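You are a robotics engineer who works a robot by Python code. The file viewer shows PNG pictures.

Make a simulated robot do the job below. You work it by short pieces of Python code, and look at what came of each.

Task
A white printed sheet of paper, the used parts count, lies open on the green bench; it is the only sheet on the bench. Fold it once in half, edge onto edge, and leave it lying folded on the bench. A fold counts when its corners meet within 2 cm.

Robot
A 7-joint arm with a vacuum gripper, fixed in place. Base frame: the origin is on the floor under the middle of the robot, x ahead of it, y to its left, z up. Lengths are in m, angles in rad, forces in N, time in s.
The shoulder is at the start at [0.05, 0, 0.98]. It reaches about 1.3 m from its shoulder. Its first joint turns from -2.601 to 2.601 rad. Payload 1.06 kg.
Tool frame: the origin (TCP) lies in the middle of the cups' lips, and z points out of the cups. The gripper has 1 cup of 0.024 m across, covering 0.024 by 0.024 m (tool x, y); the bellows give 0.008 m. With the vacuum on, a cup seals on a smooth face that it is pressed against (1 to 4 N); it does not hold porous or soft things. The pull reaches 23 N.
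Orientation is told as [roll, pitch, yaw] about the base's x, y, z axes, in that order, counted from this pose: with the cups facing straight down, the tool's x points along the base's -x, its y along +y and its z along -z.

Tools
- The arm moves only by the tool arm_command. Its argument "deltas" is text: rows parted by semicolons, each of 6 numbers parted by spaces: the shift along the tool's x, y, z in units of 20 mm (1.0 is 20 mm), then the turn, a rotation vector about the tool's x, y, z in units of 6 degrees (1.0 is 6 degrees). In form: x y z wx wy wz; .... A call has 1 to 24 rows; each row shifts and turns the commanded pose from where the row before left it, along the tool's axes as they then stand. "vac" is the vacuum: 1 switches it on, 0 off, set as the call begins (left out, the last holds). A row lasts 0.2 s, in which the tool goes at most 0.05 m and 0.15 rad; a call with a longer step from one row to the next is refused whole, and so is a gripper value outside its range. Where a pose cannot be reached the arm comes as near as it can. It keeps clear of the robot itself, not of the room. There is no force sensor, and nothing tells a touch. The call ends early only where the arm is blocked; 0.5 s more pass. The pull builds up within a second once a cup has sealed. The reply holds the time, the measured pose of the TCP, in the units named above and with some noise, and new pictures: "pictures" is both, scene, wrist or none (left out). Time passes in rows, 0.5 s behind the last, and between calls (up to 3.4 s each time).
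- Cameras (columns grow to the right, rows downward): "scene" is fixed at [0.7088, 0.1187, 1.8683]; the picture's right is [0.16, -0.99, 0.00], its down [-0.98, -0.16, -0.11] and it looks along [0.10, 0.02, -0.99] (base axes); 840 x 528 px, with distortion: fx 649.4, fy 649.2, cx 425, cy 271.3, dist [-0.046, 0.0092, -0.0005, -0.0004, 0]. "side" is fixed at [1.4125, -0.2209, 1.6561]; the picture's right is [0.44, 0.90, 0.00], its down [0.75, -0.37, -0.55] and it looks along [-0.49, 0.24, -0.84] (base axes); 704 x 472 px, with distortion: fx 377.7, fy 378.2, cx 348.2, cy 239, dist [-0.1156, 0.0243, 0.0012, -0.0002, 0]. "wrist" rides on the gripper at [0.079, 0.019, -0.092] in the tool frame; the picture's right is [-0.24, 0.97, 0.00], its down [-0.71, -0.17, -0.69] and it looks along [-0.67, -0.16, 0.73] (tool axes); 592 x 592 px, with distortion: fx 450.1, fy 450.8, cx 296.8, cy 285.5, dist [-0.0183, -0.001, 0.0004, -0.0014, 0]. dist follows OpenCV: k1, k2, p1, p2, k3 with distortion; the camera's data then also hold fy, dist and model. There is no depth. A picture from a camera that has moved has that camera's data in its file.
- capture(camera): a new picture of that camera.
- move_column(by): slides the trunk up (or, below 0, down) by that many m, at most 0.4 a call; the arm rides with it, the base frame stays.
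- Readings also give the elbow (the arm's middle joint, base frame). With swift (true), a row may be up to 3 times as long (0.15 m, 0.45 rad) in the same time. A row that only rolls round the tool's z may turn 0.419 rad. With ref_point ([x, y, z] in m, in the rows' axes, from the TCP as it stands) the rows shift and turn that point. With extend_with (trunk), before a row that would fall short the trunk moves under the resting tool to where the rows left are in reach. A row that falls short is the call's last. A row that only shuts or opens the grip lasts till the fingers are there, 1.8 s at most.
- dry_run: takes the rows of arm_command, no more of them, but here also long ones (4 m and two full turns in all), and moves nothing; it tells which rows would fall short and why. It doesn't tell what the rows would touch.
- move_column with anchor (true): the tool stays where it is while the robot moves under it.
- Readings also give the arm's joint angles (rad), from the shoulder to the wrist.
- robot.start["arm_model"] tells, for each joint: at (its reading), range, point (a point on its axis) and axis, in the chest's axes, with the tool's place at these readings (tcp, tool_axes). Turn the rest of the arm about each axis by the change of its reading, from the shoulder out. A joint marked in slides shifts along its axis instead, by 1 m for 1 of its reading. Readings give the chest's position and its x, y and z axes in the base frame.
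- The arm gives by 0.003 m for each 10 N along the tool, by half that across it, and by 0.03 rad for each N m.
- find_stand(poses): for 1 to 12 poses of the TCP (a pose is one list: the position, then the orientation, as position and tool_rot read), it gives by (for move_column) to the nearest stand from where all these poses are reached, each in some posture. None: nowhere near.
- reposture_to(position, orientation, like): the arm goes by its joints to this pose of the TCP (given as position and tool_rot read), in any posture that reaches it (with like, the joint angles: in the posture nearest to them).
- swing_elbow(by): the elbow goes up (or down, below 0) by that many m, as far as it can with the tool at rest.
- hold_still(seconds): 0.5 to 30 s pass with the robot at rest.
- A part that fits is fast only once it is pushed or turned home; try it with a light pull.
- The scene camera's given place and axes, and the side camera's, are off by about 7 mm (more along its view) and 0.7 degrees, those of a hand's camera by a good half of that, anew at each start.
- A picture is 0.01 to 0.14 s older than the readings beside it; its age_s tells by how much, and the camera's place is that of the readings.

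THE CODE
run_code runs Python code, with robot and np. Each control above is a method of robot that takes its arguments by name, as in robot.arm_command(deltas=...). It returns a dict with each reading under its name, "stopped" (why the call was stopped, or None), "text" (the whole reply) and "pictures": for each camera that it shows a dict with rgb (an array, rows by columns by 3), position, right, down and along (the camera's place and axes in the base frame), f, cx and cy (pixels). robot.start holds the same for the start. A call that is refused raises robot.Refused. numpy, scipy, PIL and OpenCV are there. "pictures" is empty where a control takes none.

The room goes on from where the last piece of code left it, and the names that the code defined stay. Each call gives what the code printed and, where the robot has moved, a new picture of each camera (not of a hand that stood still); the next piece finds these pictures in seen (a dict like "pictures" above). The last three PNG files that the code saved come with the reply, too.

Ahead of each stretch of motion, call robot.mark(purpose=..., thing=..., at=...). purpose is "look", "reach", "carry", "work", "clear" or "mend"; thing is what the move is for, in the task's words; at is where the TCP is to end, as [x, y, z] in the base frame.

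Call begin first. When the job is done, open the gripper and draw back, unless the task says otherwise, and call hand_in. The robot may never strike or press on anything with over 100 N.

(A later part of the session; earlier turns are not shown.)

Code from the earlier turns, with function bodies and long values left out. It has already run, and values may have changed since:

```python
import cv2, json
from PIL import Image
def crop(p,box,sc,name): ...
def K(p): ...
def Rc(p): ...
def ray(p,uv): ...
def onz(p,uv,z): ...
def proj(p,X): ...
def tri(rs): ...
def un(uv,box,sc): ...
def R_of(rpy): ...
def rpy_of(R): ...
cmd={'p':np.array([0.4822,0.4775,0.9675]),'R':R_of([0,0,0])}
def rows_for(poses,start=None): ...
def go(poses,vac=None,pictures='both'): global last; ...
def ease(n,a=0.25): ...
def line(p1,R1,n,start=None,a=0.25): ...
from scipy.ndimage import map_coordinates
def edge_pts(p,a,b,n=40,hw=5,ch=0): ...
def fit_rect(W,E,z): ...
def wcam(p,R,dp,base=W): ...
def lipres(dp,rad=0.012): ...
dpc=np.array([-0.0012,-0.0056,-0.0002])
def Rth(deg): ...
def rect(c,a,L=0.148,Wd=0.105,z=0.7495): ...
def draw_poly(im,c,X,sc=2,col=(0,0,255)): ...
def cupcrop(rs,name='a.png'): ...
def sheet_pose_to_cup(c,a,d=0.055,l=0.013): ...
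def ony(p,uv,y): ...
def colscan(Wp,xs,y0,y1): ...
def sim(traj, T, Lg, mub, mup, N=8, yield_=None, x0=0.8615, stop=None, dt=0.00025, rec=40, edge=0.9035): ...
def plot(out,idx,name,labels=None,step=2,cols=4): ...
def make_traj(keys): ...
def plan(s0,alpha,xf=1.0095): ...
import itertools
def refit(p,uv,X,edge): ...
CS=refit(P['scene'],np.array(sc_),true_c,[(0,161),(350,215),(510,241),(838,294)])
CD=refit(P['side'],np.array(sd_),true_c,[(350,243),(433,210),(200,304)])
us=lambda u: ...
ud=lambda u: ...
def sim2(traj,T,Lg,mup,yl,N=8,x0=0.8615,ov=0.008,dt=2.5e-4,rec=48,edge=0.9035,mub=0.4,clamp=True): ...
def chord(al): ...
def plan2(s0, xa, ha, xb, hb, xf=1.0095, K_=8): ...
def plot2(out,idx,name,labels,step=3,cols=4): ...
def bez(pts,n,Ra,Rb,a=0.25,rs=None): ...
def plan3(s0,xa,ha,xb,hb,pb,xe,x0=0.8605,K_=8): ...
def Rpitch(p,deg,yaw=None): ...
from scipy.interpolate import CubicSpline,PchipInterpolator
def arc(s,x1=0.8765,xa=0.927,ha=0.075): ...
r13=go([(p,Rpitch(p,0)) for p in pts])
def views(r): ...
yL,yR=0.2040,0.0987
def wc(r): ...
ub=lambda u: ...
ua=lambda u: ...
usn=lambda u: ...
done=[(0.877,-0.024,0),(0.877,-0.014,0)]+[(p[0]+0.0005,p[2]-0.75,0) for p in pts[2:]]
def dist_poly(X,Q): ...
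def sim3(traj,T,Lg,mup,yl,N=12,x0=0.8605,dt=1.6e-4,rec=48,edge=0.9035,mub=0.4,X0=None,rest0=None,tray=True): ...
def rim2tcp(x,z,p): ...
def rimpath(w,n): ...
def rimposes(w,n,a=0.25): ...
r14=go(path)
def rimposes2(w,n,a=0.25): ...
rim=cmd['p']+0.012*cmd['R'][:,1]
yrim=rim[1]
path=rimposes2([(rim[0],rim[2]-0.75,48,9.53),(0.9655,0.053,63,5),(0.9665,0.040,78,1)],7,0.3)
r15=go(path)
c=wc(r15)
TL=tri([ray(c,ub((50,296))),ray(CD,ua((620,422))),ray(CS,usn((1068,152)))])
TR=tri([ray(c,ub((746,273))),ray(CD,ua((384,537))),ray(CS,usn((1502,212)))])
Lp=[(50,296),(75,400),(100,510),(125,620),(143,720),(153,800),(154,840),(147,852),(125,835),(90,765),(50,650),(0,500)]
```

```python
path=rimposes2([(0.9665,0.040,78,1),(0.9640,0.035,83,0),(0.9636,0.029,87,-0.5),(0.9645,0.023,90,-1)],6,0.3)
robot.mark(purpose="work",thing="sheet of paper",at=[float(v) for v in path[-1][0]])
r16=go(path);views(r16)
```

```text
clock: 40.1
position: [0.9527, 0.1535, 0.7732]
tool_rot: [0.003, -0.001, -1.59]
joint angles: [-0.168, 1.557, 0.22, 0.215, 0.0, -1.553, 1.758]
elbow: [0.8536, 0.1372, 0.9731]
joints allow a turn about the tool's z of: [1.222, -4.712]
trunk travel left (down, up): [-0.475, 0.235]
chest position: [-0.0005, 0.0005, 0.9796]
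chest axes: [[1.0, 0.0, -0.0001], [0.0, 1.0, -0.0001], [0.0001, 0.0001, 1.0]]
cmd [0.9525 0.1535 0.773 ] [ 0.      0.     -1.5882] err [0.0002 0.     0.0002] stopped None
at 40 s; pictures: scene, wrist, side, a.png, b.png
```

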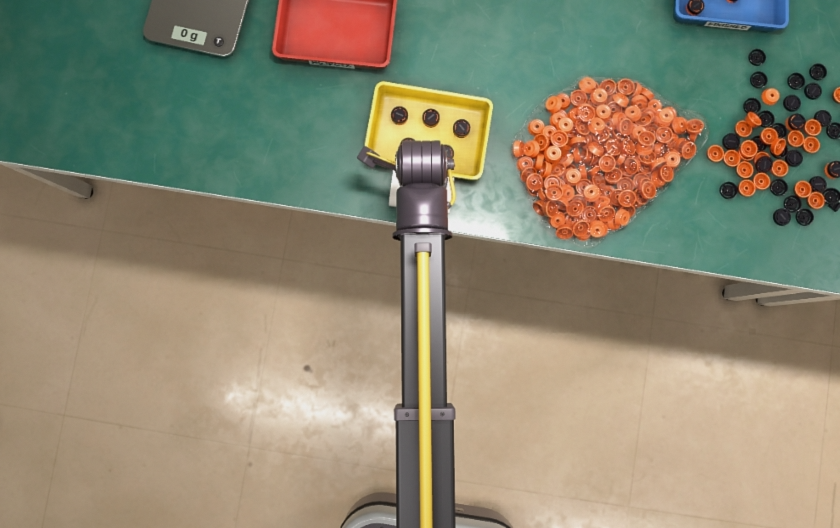

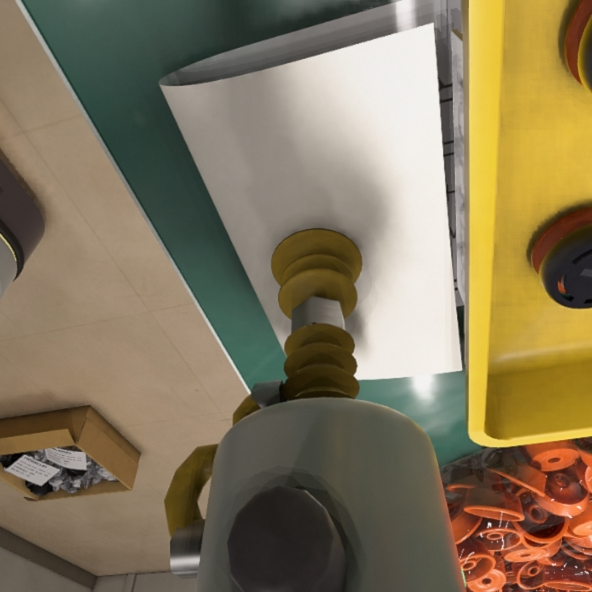

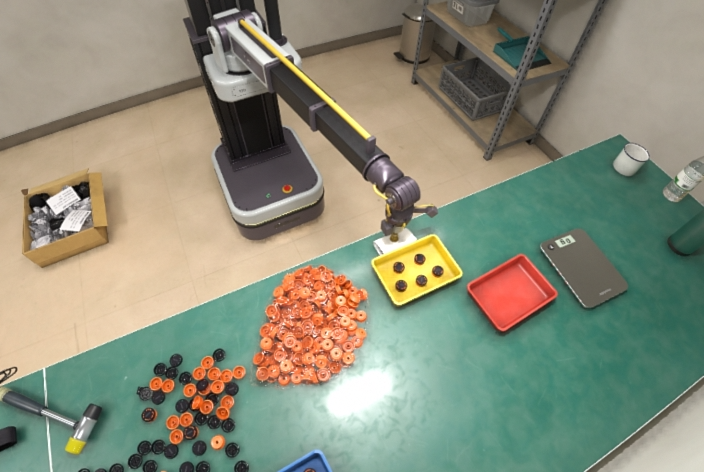

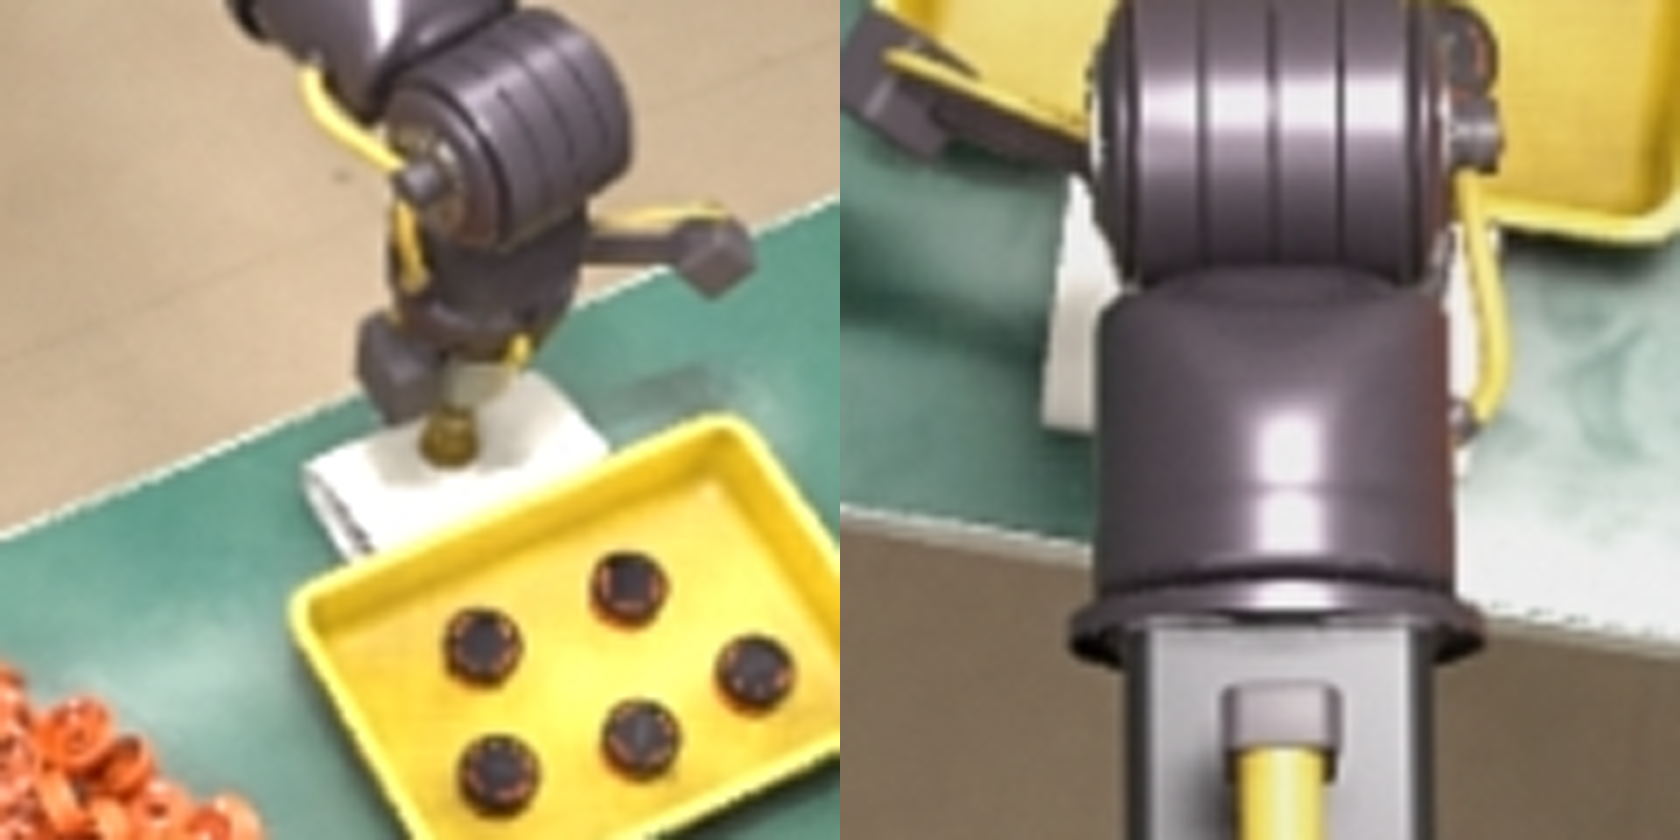

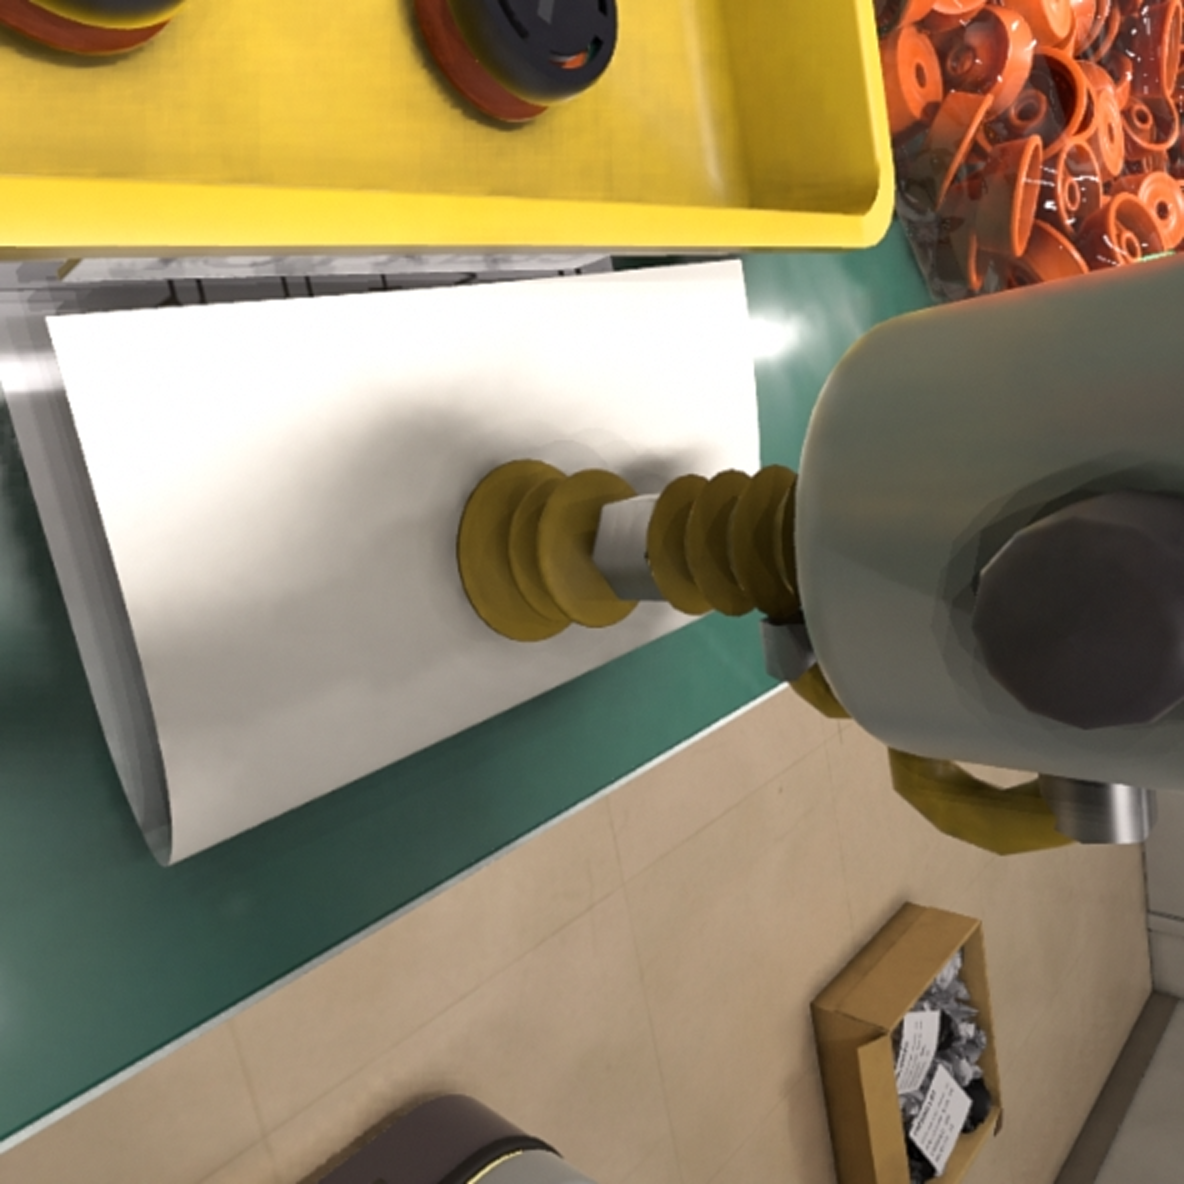

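```python
c=wc(r16)
Lp=[(47,317),(75,410),(105,520),(135,630),(158,730),(170,800),(172,850),(166,866),(145,838),(105,735),(55,560),(0,372)]
for y_ in(0.2055,0.2045,0.2035): print('L',np.array([ony(c,ub(u),y_)[[0,2]] for u in Lp]).T)
for z in(0.770,0.774,0.778):print(z,onz(c,ub((47,317)),z),onz(c,ub((740,260)),z))
print('rim',[onz(c,ub(u),0.783) for u in[(0,247),(400,246),(800,247)]])
print('base',[onz(c,ub(u),0.7505) for u in[(0,280),(300,274),(610,266),(700,262)]])
crop(r16['pictures']['wrist'],(400,0,500,400),4,'a.png')
crop(r16['pictures']['wrist'],(145,0,445,120),5,'b.png')
```

```text
L [[0.9858 0.9775 0.9675 0.9571 0.9471 0.9394 0.9331 0.9303 0.9325 0.9442
  0.9644 0.9848]
 [0.7765 0.7773 0.7772 0.7771 0.7756 0.7732 0.7691 0.7652 0.7603 0.7562
  0.7564 0.7558]]
L [[0.9866 0.9779 0.9675 0.9567 0.9463 0.9383 0.9317 0.9289 0.9312 0.9433
  0.9643 0.9855]
 [0.773  0.7738 0.7738 0.7737 0.7721 0.7696 0.7653 0.7613 0.7561 0.7519
  0.7522 0.7516]]
L [[0.9873 0.9783 0.9675 0.9563 0.9455 0.9372 0.9304 0.9274 0.9298 0.9424
  0.9642 0.9861]
 [0.7696 0.7704 0.7703 0.7702 0.7686 0.766  0.7615 0.7574 0.752  0.7476
  0.7479 0.7473]]
0.77 [0.9872 0.2036 0.77  ] [0.9912 0.0901 0.77  ]
0.774 [0.9864 0.2048 0.774 ] [0.9902 0.096  0.774 ]
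0.778 [0.9855 0.2059 0.778 ] [0.9892 0.1019 0.778 ]
rim [array([0.9901, 0.2094, 0.783 ]), array([0.99  , 0.1712, 0.783 ]), array([0.9899, 0.0916, 0.783 ])]
base [array([0.9955, 0.2018, 0.7505]), array([0.9952, 0.165 , 0.7505]), array([0.9953, 0.1023, 0.7505]), array([0.9958, 0.0753, 0.7505])]
at 40 s; pictures: a.png, b.png
```

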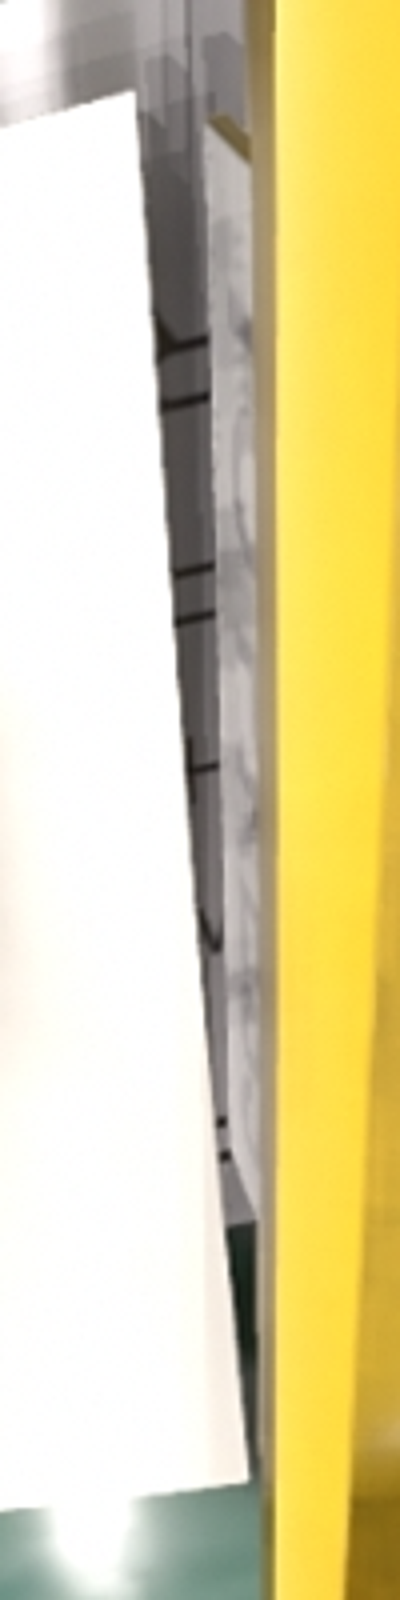

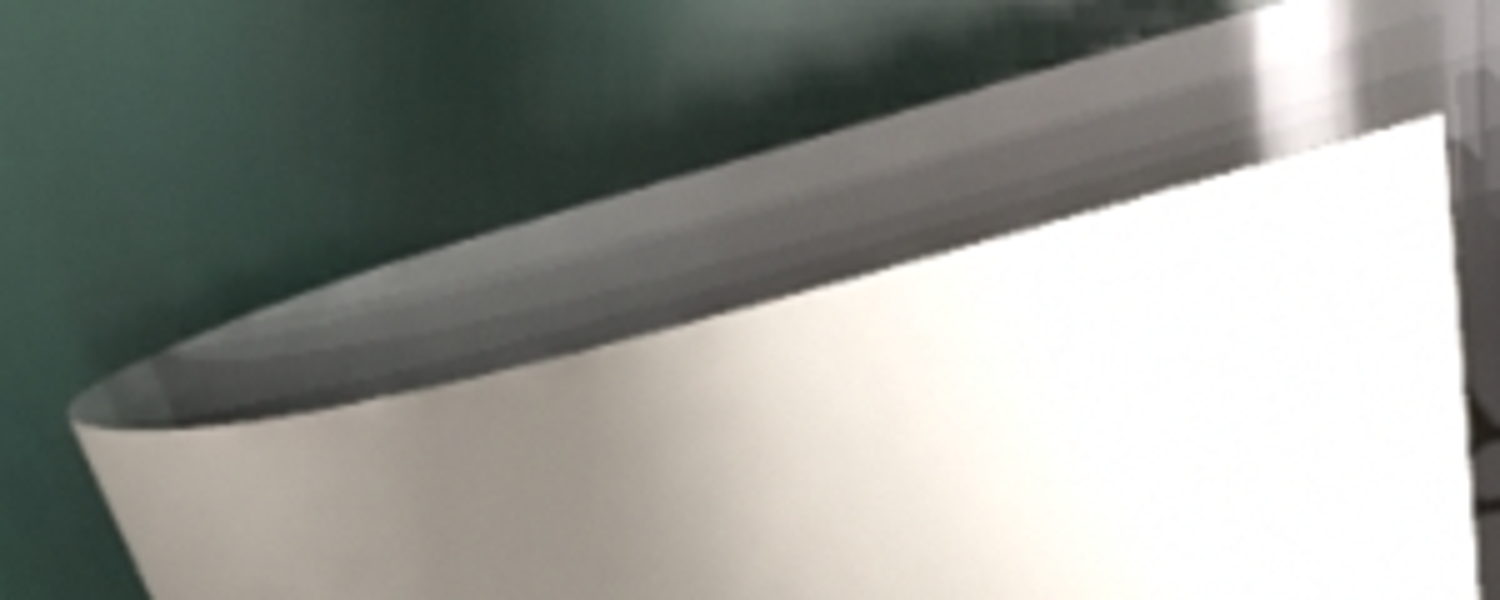

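```python
from scipy.interpolate import splprep,splev
def trace(img,guess,hw=2.5,n=220):
    g_=np.array(guess,float);tck,_=splprep(g_.T,s=0,k=3 if len(g_)>3 else 2);t=np.linspace(0,1,n)
    Q=np.array(splev(t,tck)).T;T_=np.array(splev(t,tck,der=1)).T;T_/=np.linalg.norm(T_,axis=1)[:,None];Nn=np.stack([-T_[:,1],T_[:,0]],1)
    im=cv2.GaussianBlur(img[...,0].astype(float),(0,0),0.5);s=np.arange(-hw,hw+.01,.1);o=[]
    for q,nn in zip(Q,Nn):
        P_=q+s[:,None]*nn;v=map_coordinates(im,[P_[:,1],P_[:,0]],order=3,mode='nearest',prefilter=False);g=np.abs(np.gradient(v))**2;o.append(q+nn*(g*s).sum()/g.sum())
    return np.array(o)
uz=lambda u:un(u,(145,0),5)
G16=[uz(u) for u in[(1440,114),(1200,177),(1000,233),(800,288),(600,346),(450,385),(300,418),(200,429),(130,429),(88,424),(71,413),(78,398),(130,370),(200,337),(400,262),(600,202),(800,143),(1000,84),(1250,9)]]
T16=trace(r16['pictures']['wrist']['rgb'],G16)
G15=[ub(u) for u in[(51,300),(75,400),(100,510),(125,620),(143,720),(153,800),(154,840),(147,852),(125,835),(90,765),(50,650),(3,508)]]
T15=trace(r15['pictures']['wrist']['rgb'],G15,3.5)
G14=[ub(u) for u in[(62,260),(75,380),(92,500),(105,620),(114,720),(118,800),(115,850),(106,866),(90,850),(70,790),(47,700),(25,612)]]
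T14=trace(r14['pictures']['wrist']['rgb'],G14,3.5)
cam15=wcam(np.array([0.9545,0.1526,0.788]),Rpitch(None,78,np.radians(1)),dpc);cam16=c
cam14=wcam(np.array([0.9538,0.1512,0.8079]),Rpitch(None,48,np.radians(9.53)),dpc)
im=np.full((1000,1300,3),255,np.uint8);sc=11000
for T_,cm,y_,col in((T14,cam14,0.2035,(0,150,0)),(T15,cam15,0.2040,(0,0,255)),(T16,cam16,0.2044,(255,0,0))):
    X=np.array([ony(cm,u,y_)[[0,2]] for u in T_])
    for q in X: cv2.circle(im,(int((q[0]-0.92)*sc),int(980-(q[1]-0.747)*sc)),2,col,-1)
cv2.line(im,(0,int(980-.003*sc)),(1300,int(980-.003*sc)),(0,0,0),1)
Image.fromarray(im).save('a.png')
crop(r16['pictures']['wrist'],(150,50,260,100),14,'b.png')
```

```text
at 40 s; pictures: a.png, b.png
```

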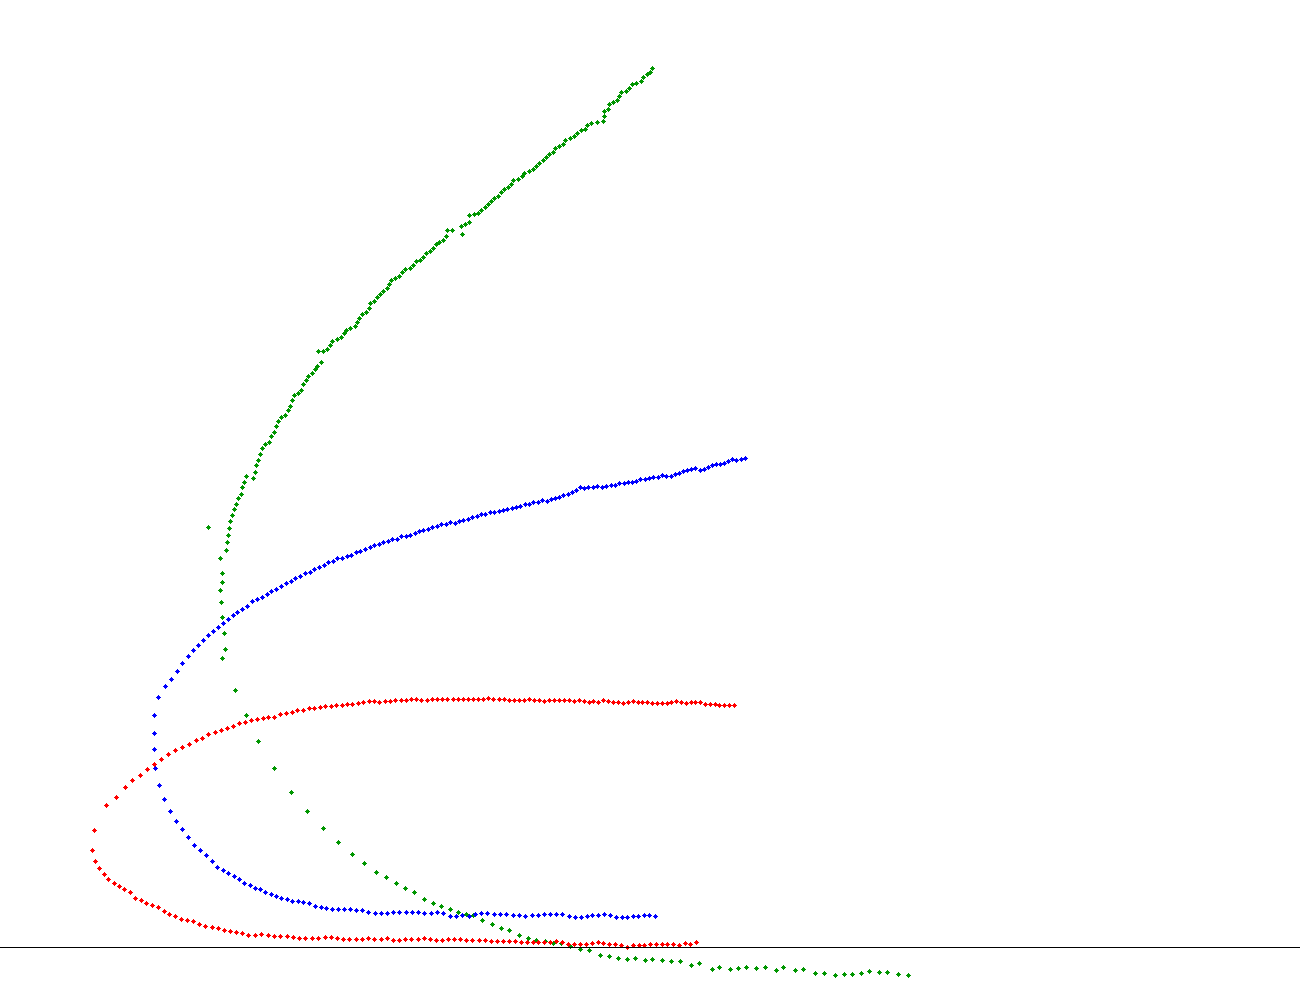

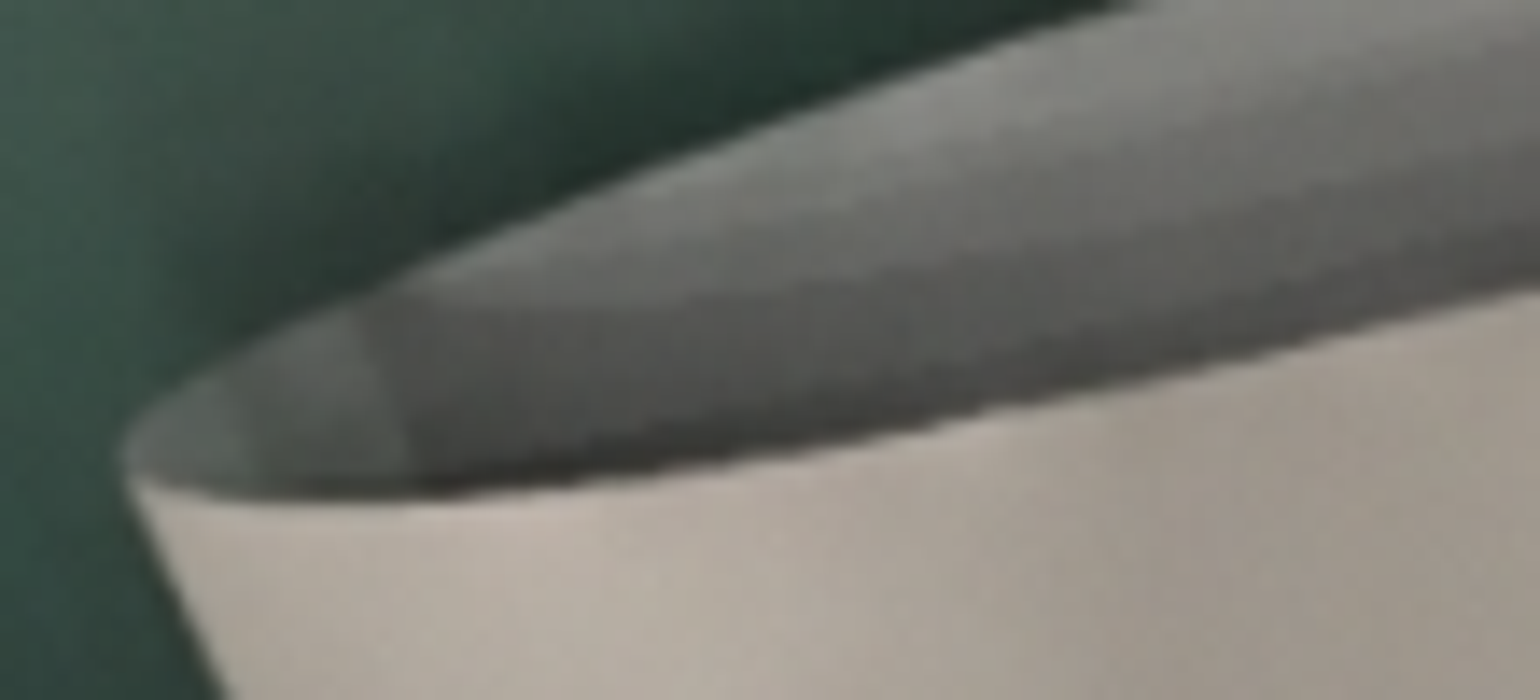

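```python
ims=[]
for r,box in((r13,(225,285,295,365)),(r14,(225,320,295,400))):
    a=r['pictures']['wrist']['rgb'][box[1]:box[3],box[0]:box[2]];ims.append(cv2.resize(a,None,fx=11,fy=11,interpolation=cv2.INTER_LANCZOS4))
Image.fromarray(np.hstack(ims)).save('a.png')
def curv(X,ds=0.001,sm=1.5):
    from scipy.ndimage import gaussian_filter1d as gf
    X=gf(X,1.0,axis=0,mode='nearest');sl=np.r_[0,np.cumsum(np.linalg.norm(np.diff(X,axis=0),axis=1))];s=np.arange(0,sl[-1],ds)
    Y=np.stack([np.interp(s,sl,X[:,k]) for k in(0,1)],1);d=gf(np.gradient(Y,axis=0),sm,axis=0,mode='nearest');return s,np.degrees(np.unwrap(np.arctan2(d[:,1],d[:,0])))%360,Y
prof={}
for nm,T_,cm,y_ in(('14',T14,cam14,0.2038),('15',T15,cam15,0.2034),('16',T16,cam16,0.2043)):
    X=np.array([ony(cm,u,y_)[[0,2]] for u in T_]);s,a,Y=curv(X);prof[nm]=(s,a,Y);print(nm,np.round(np.unwrap(a,period=360)[::4]).astype(int))
im=np.full((800,1300,3),255,np.uint8)
for nm,col in(('14',(0,150,0)),('15',(0,0,255)),('16',(255,0,0))):
    s,a,Y=prof[nm];a=np.unwrap(a,period=360);cv2.polylines(im,[np.stack([s*9000,780-(a-165)*3.7],1).astype(np.int32)],False,col,2)
for v in range(0,141,10): cv2.line(im,(v*9,0),(v*9,800),(200,200,200),1);cv2.putText(im,str(v),(v*9,795),0,.4,(0,0,0))
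Image.fromarray(im).save('b.png')
```

```text
14 [224 224 216 219 218 220 218 219 227 224 235 237 240 242 251 263 273 277
 289 296 302 309 316 324 331 338 339 344 347 351 356 353 359 355 359 359]
15 [191 192 190 189 195 193 193 194 197 200 203 208 212 220 231 246 268 283
 301 316 330 341 349 355 359 357 360 360 359 359]
16 [179 178 180 178 179 179 180 181 184 186 191 194 202 210 221 241 278 322
 335 344 352 356 358 360 360 359 358 358 359 360 362]
at 40 s; pictures: a.png, b.png
```

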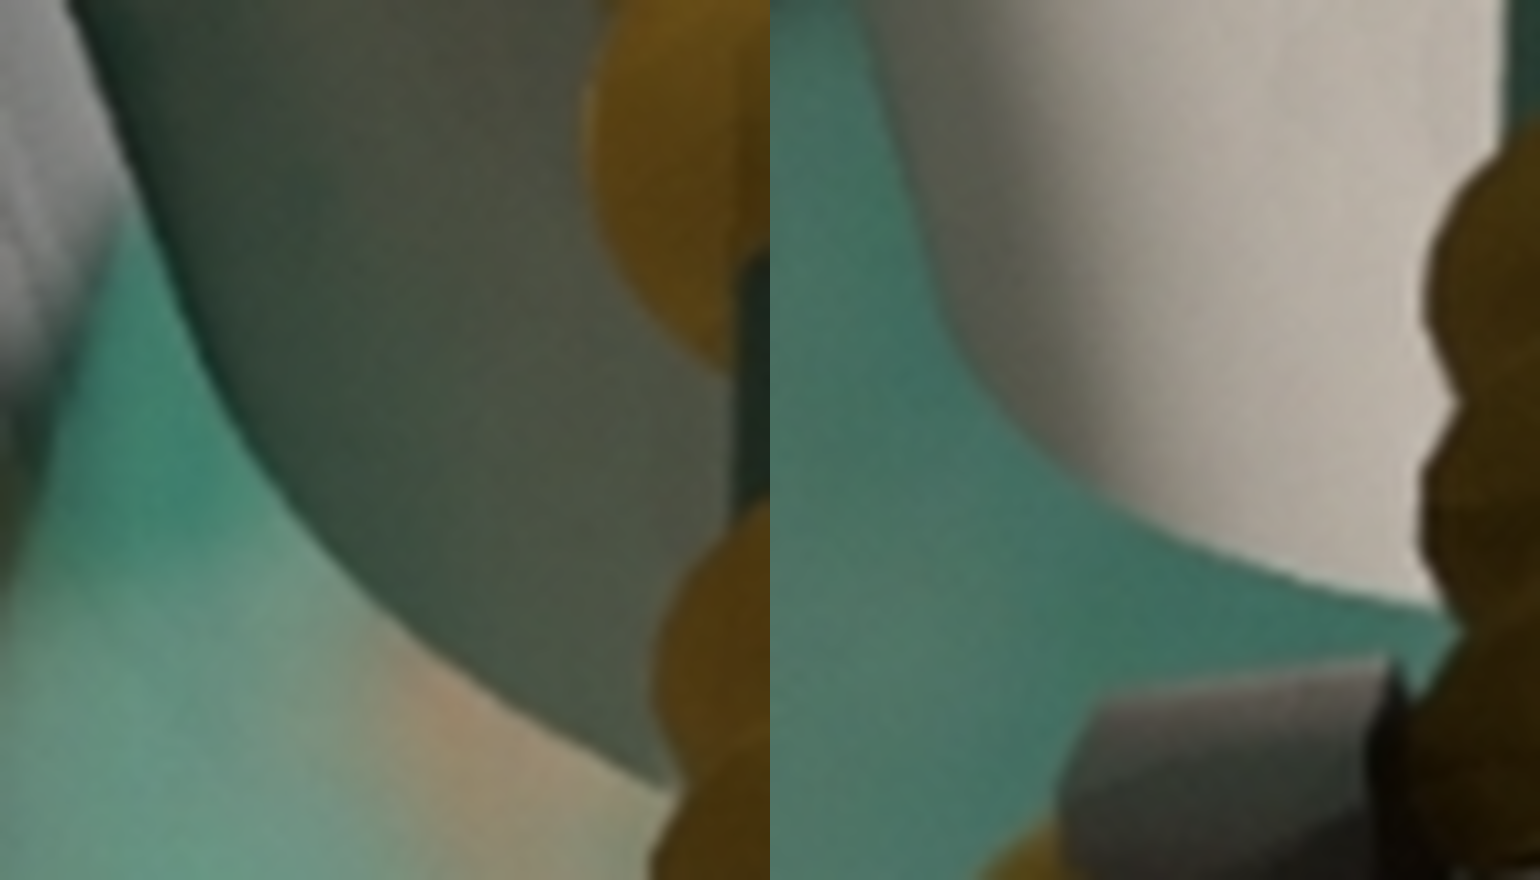

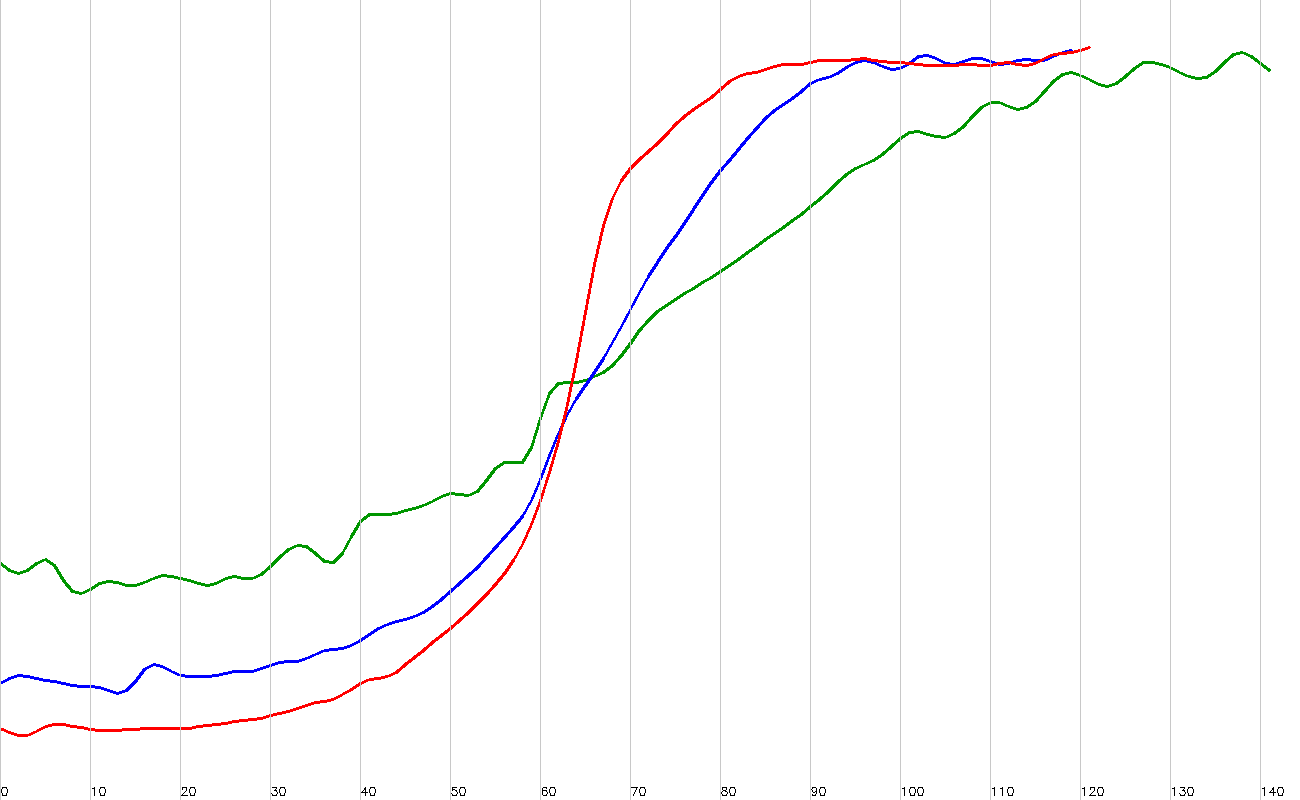

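```python
def sim4(traj,T,Lg,mup,yl,N=14,x0=0.8605,dt=1.5e-4,rec=48,edge=0.9035,mub=0.4,X0=None,rest0=None,tray=True,hard=0.0):
    B=len(Lg);L=0.148;D=L/N;M=1.24e-3;w=M*9.81/L;EI=w*Lg**3
    m=np.full(N+1,M/N)*1.0;gm=m.copy();gm[[0,-1]]/=2;m=m*2*max(1,(N/14)**3.2)
    X=np.zeros((B,N+1,2));X[...,0]=x0+np.arange(N+1)*D
    if X0 is not None: X[:]=X0
    V=np.zeros_like(X);rest=np.zeros((B,N-1))
    if rest0 is not None: rest[:]=rest0
    k=(EI/D)[:,None];hard=np.broadcast_to(hard,(B,))[:,None]
    ns=int(round(D/0.002));f=np.arange(int(N*ns*0.58))/ns;Wm=np.zeros((len(f),N+1))
    for j,v in enumerate(f):
        i=min(int(v),N-1);Wm[j,i]=1-(v-i);Wm[j,i+1]=v-i
    WT=Wm.T.copy();wa=np.array([0.9995,0.002]);wb=np.array([0.9945,0.031]);wd=wb-wa;half=len(f)//2
    sb=np.zeros((B,N+1));sp=np.zeros((B,len(f)));ks=800.;kc=80.;kp=100.;out=[];n=int(T/dt);prev=None;hit=np.zeros(B);nc=int(np.ceil(0.011/D))+1
    for it in range(n+1):
        t=it*dt;F=np.zeros_like(X);F[...,1]-=gm*9.81
        d=X[:,1:]-X[:,:-1];l=np.hypot(d[...,0],d[...,1]);u=d/l[...,None];dv=V[:,1:]-V[:,:-1]
        fs=(ks*(l-D)+0.03*(dv*u).sum(-1))[...,None]*u
        th=np.arctan2(u[:,:-1,0]*u[:,1:,1]-u[:,:-1,1]*u[:,1:,0],(u[:,:-1]*u[:,1:]).sum(-1));th=np.where(th<-2.0,th+2*np.pi,th)
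        rest=np.clip(rest,(th-yl[:,None]*D)/(1+hard),(th+yl[:,None]*D)/(1+hard))
        Mo=np.zeros((B,N+1));Mo[:,1:-1]=k*(th-rest)
        fb=((Mo[:,:-1]-Mo[:,1:])/l)[...,None]*np.stack([-u[...,1],u[...,0]],-1)
        F[:,:-1]+=fs+fb;F[:,1:]-=fs+fb
        Nn=np.where(X[...,0]>edge-0.004,np.maximum(0,-X[...,1]*kc*5-0.05*V[...,1]*(X[...,1]<0)),0)*(X[...,1]>-0.004)
        sb=np.clip(sb+V[...,0]*dt*kc,-mub*Nn,mub*Nn);F[...,1]+=Nn;F[...,0]-=sb
        if tray: F[:,-nc:,1]-=np.maximum(0,X[:,-nc:,1]-0.001-np.maximum(0,0.9975-X[:,-nc:,0]))*kc
        cx,cz,pt=traj(t);ca=np.cos(pt)[:,None];sa=np.sin(pt)[:,None]
        px=X[...,0]@WT;pz=X[...,1]@WT;dx=px-cx[:,None];dz=pz-cz[:,None];la=dx*ca-dz*sa;lb=dx*sa+dz*ca
        qa=la-np.clip(la,-0.012,-0.002);qb=lb-np.clip(lb,-0.0105,0.0105);dist=np.hypot(qa,qb)+1e-9
        Np=np.maximum(0,0.0026-dist)*kp;na=qa/dist;nb=qb/dist
        if prev is None: prev=(la,lb)
        ds=-(la-prev[0])*nb+(lb-prev[1])*na;prev=(la,lb)
        sp=np.clip(sp+ds*kp,-mup[:,None]*Np,mup[:,None]*Np)
        fa=Np*na+sp*nb;fb_=Np*nb-sp*na;fx=fa*ca+fb_*sa;fz=-fa*sa+fb_*ca
        Fp=np.stack([fx.sum(1),fz.sum(1)],-1)
        if tray:
            ex=px[:,:half]-wa[0];ez=pz[:,:half]-wa[1];s=np.clip((ex*wd[0]+ez*wd[1])/(wd@wd),0,1);ex-=s*wd[0];ez-=s*wd[1];dd=np.hypot(ex,ez)+1e-9
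            Nw=np.maximum(0,0.003-dd)*kp/dd;fx[:,:half]+=Nw*ex;fz[:,:half]+=Nw*ez;hit=np.maximum(hit,(Nw*dd).sum(1))
        F[...,0]+=fx@Wm;F[...,1]+=fz@Wm
        V+=dt*(F/m[:,None]-V*12)
        if tray: V[:,-1]=0
        X+=V*dt
        if it%(n//rec)==0: out.append((t,X.copy(),np.stack([cx,cz,pt],-1),(Np*f*D).sum(1)/(Np.sum(1)+1e-12),Fp,th.copy(),rest.copy(),hit.copy()))
    return out
a_=rimpath([(0.9077,0.0636,0),(0.926,0.081,4),(0.946,0.086,21),(0.963,0.066,48)],9)
b_=rimpath([(0.963,0.066,48),(0.966,0.053,63),(0.967,0.0405,78)],5)[1:]
c_=rimpath([(0.967,0.0405,78),(0.9645,0.035,83),(0.9641,0.029,87),(0.9655,0.023,90)],5)[1:]
hist=done[::2][:-1]+a_+[a_[-1]]+b_+[b_[-1]]+c_+[c_[-1]]*2;nk=len(hist)-1
i14=len(done[::2][:-1])+9;i15=i14+5;print(nk,i14,i15)
cal={}
for N in(12,14,18):
    cs=list(itertools.product([0.075],[0.6,0.8],[45,55,65,80],[0,0.08]));A=np.array(cs);tr=make_traj(np.array([hist]*len(cs)))
    out=sim4(lambda t:tr(t,3.6),3.6,A[:,0],A[:,1],A[:,2],N=N,rec=nk,hard=A[:,3]);cal[N]=(cs,out)
    for i,cc in enumerate(cs):
        er=[]
        for nm,j in(('15',i15),('16',-1)):
            Y=prof[nm][2].copy();Y[:,0]+=0.001;Y[:,1]-=Y[-20:,1].mean();er.append(dist_poly(out[j][1][i],Y[::3]).mean()*1000)
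        print(N,cc,np.round(er,2),'tip',out[-1][1][i,0].round(4),'rest',np.degrees(out[-1][6][i,N//2-4:N//2+2]).round().astype(int),'th',np.degrees(out[-1][5][i,N//2-4:N//2+2]).round().astype(int))
```

```text
24 13 18
12 (0.075, 0.6, 45, 0) [1.38 0.56] tip [0.9863 0.0226] rest [ 0  0 52 32  0  0] th [13 24 83 52  6  0]
12 (0.075, 0.6, 45, 0.08) [1.39 0.58] tip [0.9862 0.0223] rest [ 0  0 52 17  0  0] th [12 25 88 43 11  1]
12 (0.075, 0.6, 55, 0) [1.61 0.69] tip [0.9862 0.0222] rest [ 0  0 57  0  0  0] th [10 25 96 31 17  1]
12 (0.075, 0.6, 55, 0.08) [1.57 0.68] tip [0.9862 0.0221] rest [ 0  0 50  0  0  0] th [10 27 93 33 17  1]
12 (0.075, 0.6, 65, 0) [1.42 0.67] tip [0.9862 0.022 ] rest [ 0  0 45  0  0  0] th [ 9 29 90 35 16  1]
12 (0.075, 0.6, 65, 0.08) [1.42 0.66] tip [0.9863 0.022 ] rest [ 0  0 39  0  0  0] th [ 9 31 88 37 15  1]
12 (0.075, 0.6, 80, 0) [1.42 0.7 ] tip [0.9863 0.0215] rest [ 0  0 26  0  0  0] th [ 8 36 82 41 14  0]
12 (0.075, 0.6, 80, 0.08) [1.42 0.71] tip [0.9862 0.0215] rest [ 0  0 22  0  0  0] th [ 8 37 81 42 14  0]
12 (0.075, 0.8, 45, 0) [1.5  0.65] tip [0.9846 0.0224] rest [ 0  0 57 25  0  0] th [14 25 89 44  6  0]
12 (0.075, 0.8, 45, 0.08) [1.54 0.64] tip [0.9846 0.0221] rest [ 0  0 55 13  0  0] th [14 27 91 38 10  1]
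12 (0.075, 0.8, 55, 0) [1.62 0.66] tip [0.9845 0.0221] rest [ 0  0 57  0  0  0] th [13 27 96 29 14  1]
12 (0.075, 0.8, 55, 0.08) [1.6  0.67] tip [0.9845 0.022 ] rest [ 0  0 50  0  0  0] th [12 29 93 31 14  1]
12 (0.075, 0.8, 65, 0) [1.49 0.68] tip [0.9846 0.022 ] rest [ 0  0 45  0  0  0] th [12 31 91 33 13  1]
12 (0.075, 0.8, 65, 0.08) [1.49 0.7 ] tip [0.9846 0.022 ] rest [ 0  0 40  0  0  0] th [11 33 89 35 13  1]
12 (0.075, 0.8, 80, 0) [1.49 0.74] tip [0.9846 0.0218] rest [ 0  0 26  0  0  0] th [10 37 83 39 12  0]
12 (0.075, 0.8, 80, 0.08) [1.49 0.77] tip [0.9846 0.0216] rest [ 0  0 23  0  0  0] th [10 39 81 40 11  0]
14 (0.075, 0.6, 45, 0) [1.38 0.57] tip [0.9863 0.0231] rest [ 0  0 55 29  0  0] th [16 24 82 45  5  0]
14 (0.075, 0.6, 45, 0.08) [1.46 0.54] tip [0.9861 0.0227] rest [ 0  0 56 11  0  0] th [16 26 87 33 11  1]
14 (0.075, 0.6, 55, 0) [1.49 0.52] tip [0.9861 0.0226] rest [ 0  0 59  0  0  0] th [16 26 92 25 14  2]
14 (0.075, 0.6, 55, 0.08) [1.46 0.54] tip [0.9861 0.0221] rest [ 0  0 50  0  0  0] th [17 29 87 28 15  1]
14 (0.075, 0.6, 65, 0) [1.4  0.56] tip [0.9861 0.0219] rest [ 0  0 45  0  0  0] th [18 31 84 29 15  1]
14 (0.075, 0.6, 65, 0.08) [1.4 0.6] tip [0.9861 0.0217] rest [ 0  0 39  0  0  0] th [18 33 81 31 15  1]
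14 (0.075, 0.6, 80, 0) [1.4  0.64] tip [0.9861 0.0216] rest [ 0  0 27  0  0  0] th [18 37 75 34 14  1]
14 (0.075, 0.6, 80, 0.08) [1.4  0.66] tip [0.9861 0.0216] rest [ 0  0 23  0  0  0] th [18 38 73 36 14  1]
14 (0.075, 0.8, 45, 0) [1.49 0.63] tip [0.9851 0.0228] rest [ 0  0 57 26  0  0] th [17 24 84 42  4  0]
14 (0.075, 0.8, 45, 0.08) [1.55 0.63] tip [0.985  0.0226] rest [ 0  0 57  9  0  0] th [17 26 89 31 10  1]
14 (0.075, 0.8, 55, 0) [1.53 0.6 ] tip [0.985  0.0225] rest [ 0  0 59  0  0  0] th [17 27 92 24 13  1]
14 (0.075, 0.8, 55, 0.08) [1.51 0.62] tip [0.985  0.0221] rest [ 0  0 50  0  0  0] th [18 30 87 26 13  1]
14 (0.075, 0.8, 65, 0) [1.43 0.63] tip [0.985 0.022] rest [ 0  0 46  0  0  0] th [19 31 85 28 13  1]
14 (0.075, 0.8, 65, 0.08) [1.43 0.67] tip [0.985  0.0218] rest [ 0  0 39  0  0  0] th [19 34 81 30 13  1]
14 (0.075, 0.8, 80, 0) [1.43 0.73] tip [0.985  0.0216] rest [ 0  0 27  0  0  0] th [19 38 75 33 13  1]
14 (0.075, 0.8, 80, 0.08) [1.43 0.74] tip [0.985  0.0216] rest [ 0  0 23  0  0  0] th [19 40 73 35 12  1]
18 (0.075, 0.6, 45, 0) [1.42 0.59] tip [0.9864 0.0224] rest [ 0 17 41 27  0  0] th [17 38 61 40  5  1]
18 (0.075, 0.6, 45, 0.08) [1.49 0.59] tip [0.9862 0.0221] rest [ 0 25 38  6  0  0] th [17 48 62 24 11  4]
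18 (0.075, 0.6, 55, 0) [1.47 0.5 ] tip [0.9862 0.0225] rest [ 0  0 60  0  0  0] th [19 24 86 18 10  3]
18 (0.075, 0.6, 55, 0.08) [1.42 0.58] tip [0.9862 0.0219] rest [ 0 15 37  0  0  0] th [20 42 66 22 13  4]
18 (0.075, 0.6, 65, 0) [1.36 0.55] tip [0.9862 0.022 ] rest [ 0  0 46  0  0  0] th [22 28 76 22 12  2]
18 (0.075, 0.6, 65, 0.08) [1.36 0.61] tip [0.9862 0.0217] rest [ 0  6 33  0  0  0] th [23 37 66 24 14  3]
18 (0.075, 0.6, 80, 0) [1.36 0.64] tip [0.9862 0.0216] rest [ 0  0 26  0  0  0] th [25 35 64 27 14  2]
18 (0.075, 0.6, 80, 0.08) [1.36 0.65] tip [0.9862 0.0216] rest [ 0  0 21  0  0  0] th [26 37 61 28 14  2]
18 (0.075, 0.8, 45, 0) [1.5  0.71] tip [0.9849 0.0223] rest [ 0 17 49 17  0  0] th [18 38 68 30  6  1]
18 (0.075, 0.8, 45, 0.08) [1.55 0.72] tip [0.9847 0.022 ] rest [ 0 30 35  3  0  0] th [18 53 58 21 11  4]
18 (0.075, 0.8, 55, 0) [1.55 0.63] tip [0.9847 0.0222] rest [ 0  0 59  0  0  0] th [21 25 85 17  9  1]
18 (0.075, 0.8, 55, 0.08) [1.53 0.73] tip [0.9847 0.0219] rest [ 0 22 31  0  0  0] th [20 49 59 21 12  3]
18 (0.075, 0.8, 65, 0) [1.49 0.7 ] tip [0.9848 0.0219] rest [ 0  0 45  0  0  0] th [24 29 76 21 10  2]
18 (0.075, 0.8, 65, 0.08) [1.49 0.78] tip [0.9847 0.0217] rest [ 0 13 26  0  0  0] th [23 45 58 24 13  2]
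18 (0.075, 0.8, 80, 0) [1.49 0.81] tip [0.9847 0.0215] rest [ 0  0 25  0  0  0] th [27 36 62 26 12  2]
18 (0.075, 0.8, 80, 0.08) [1.49 0.82] tip [0.9847 0.0215] rest [ 0  3 18  0  0  0] th [27 40 57 27 13  2]
at 40 s; pictures: none, as the robot has not moved
```

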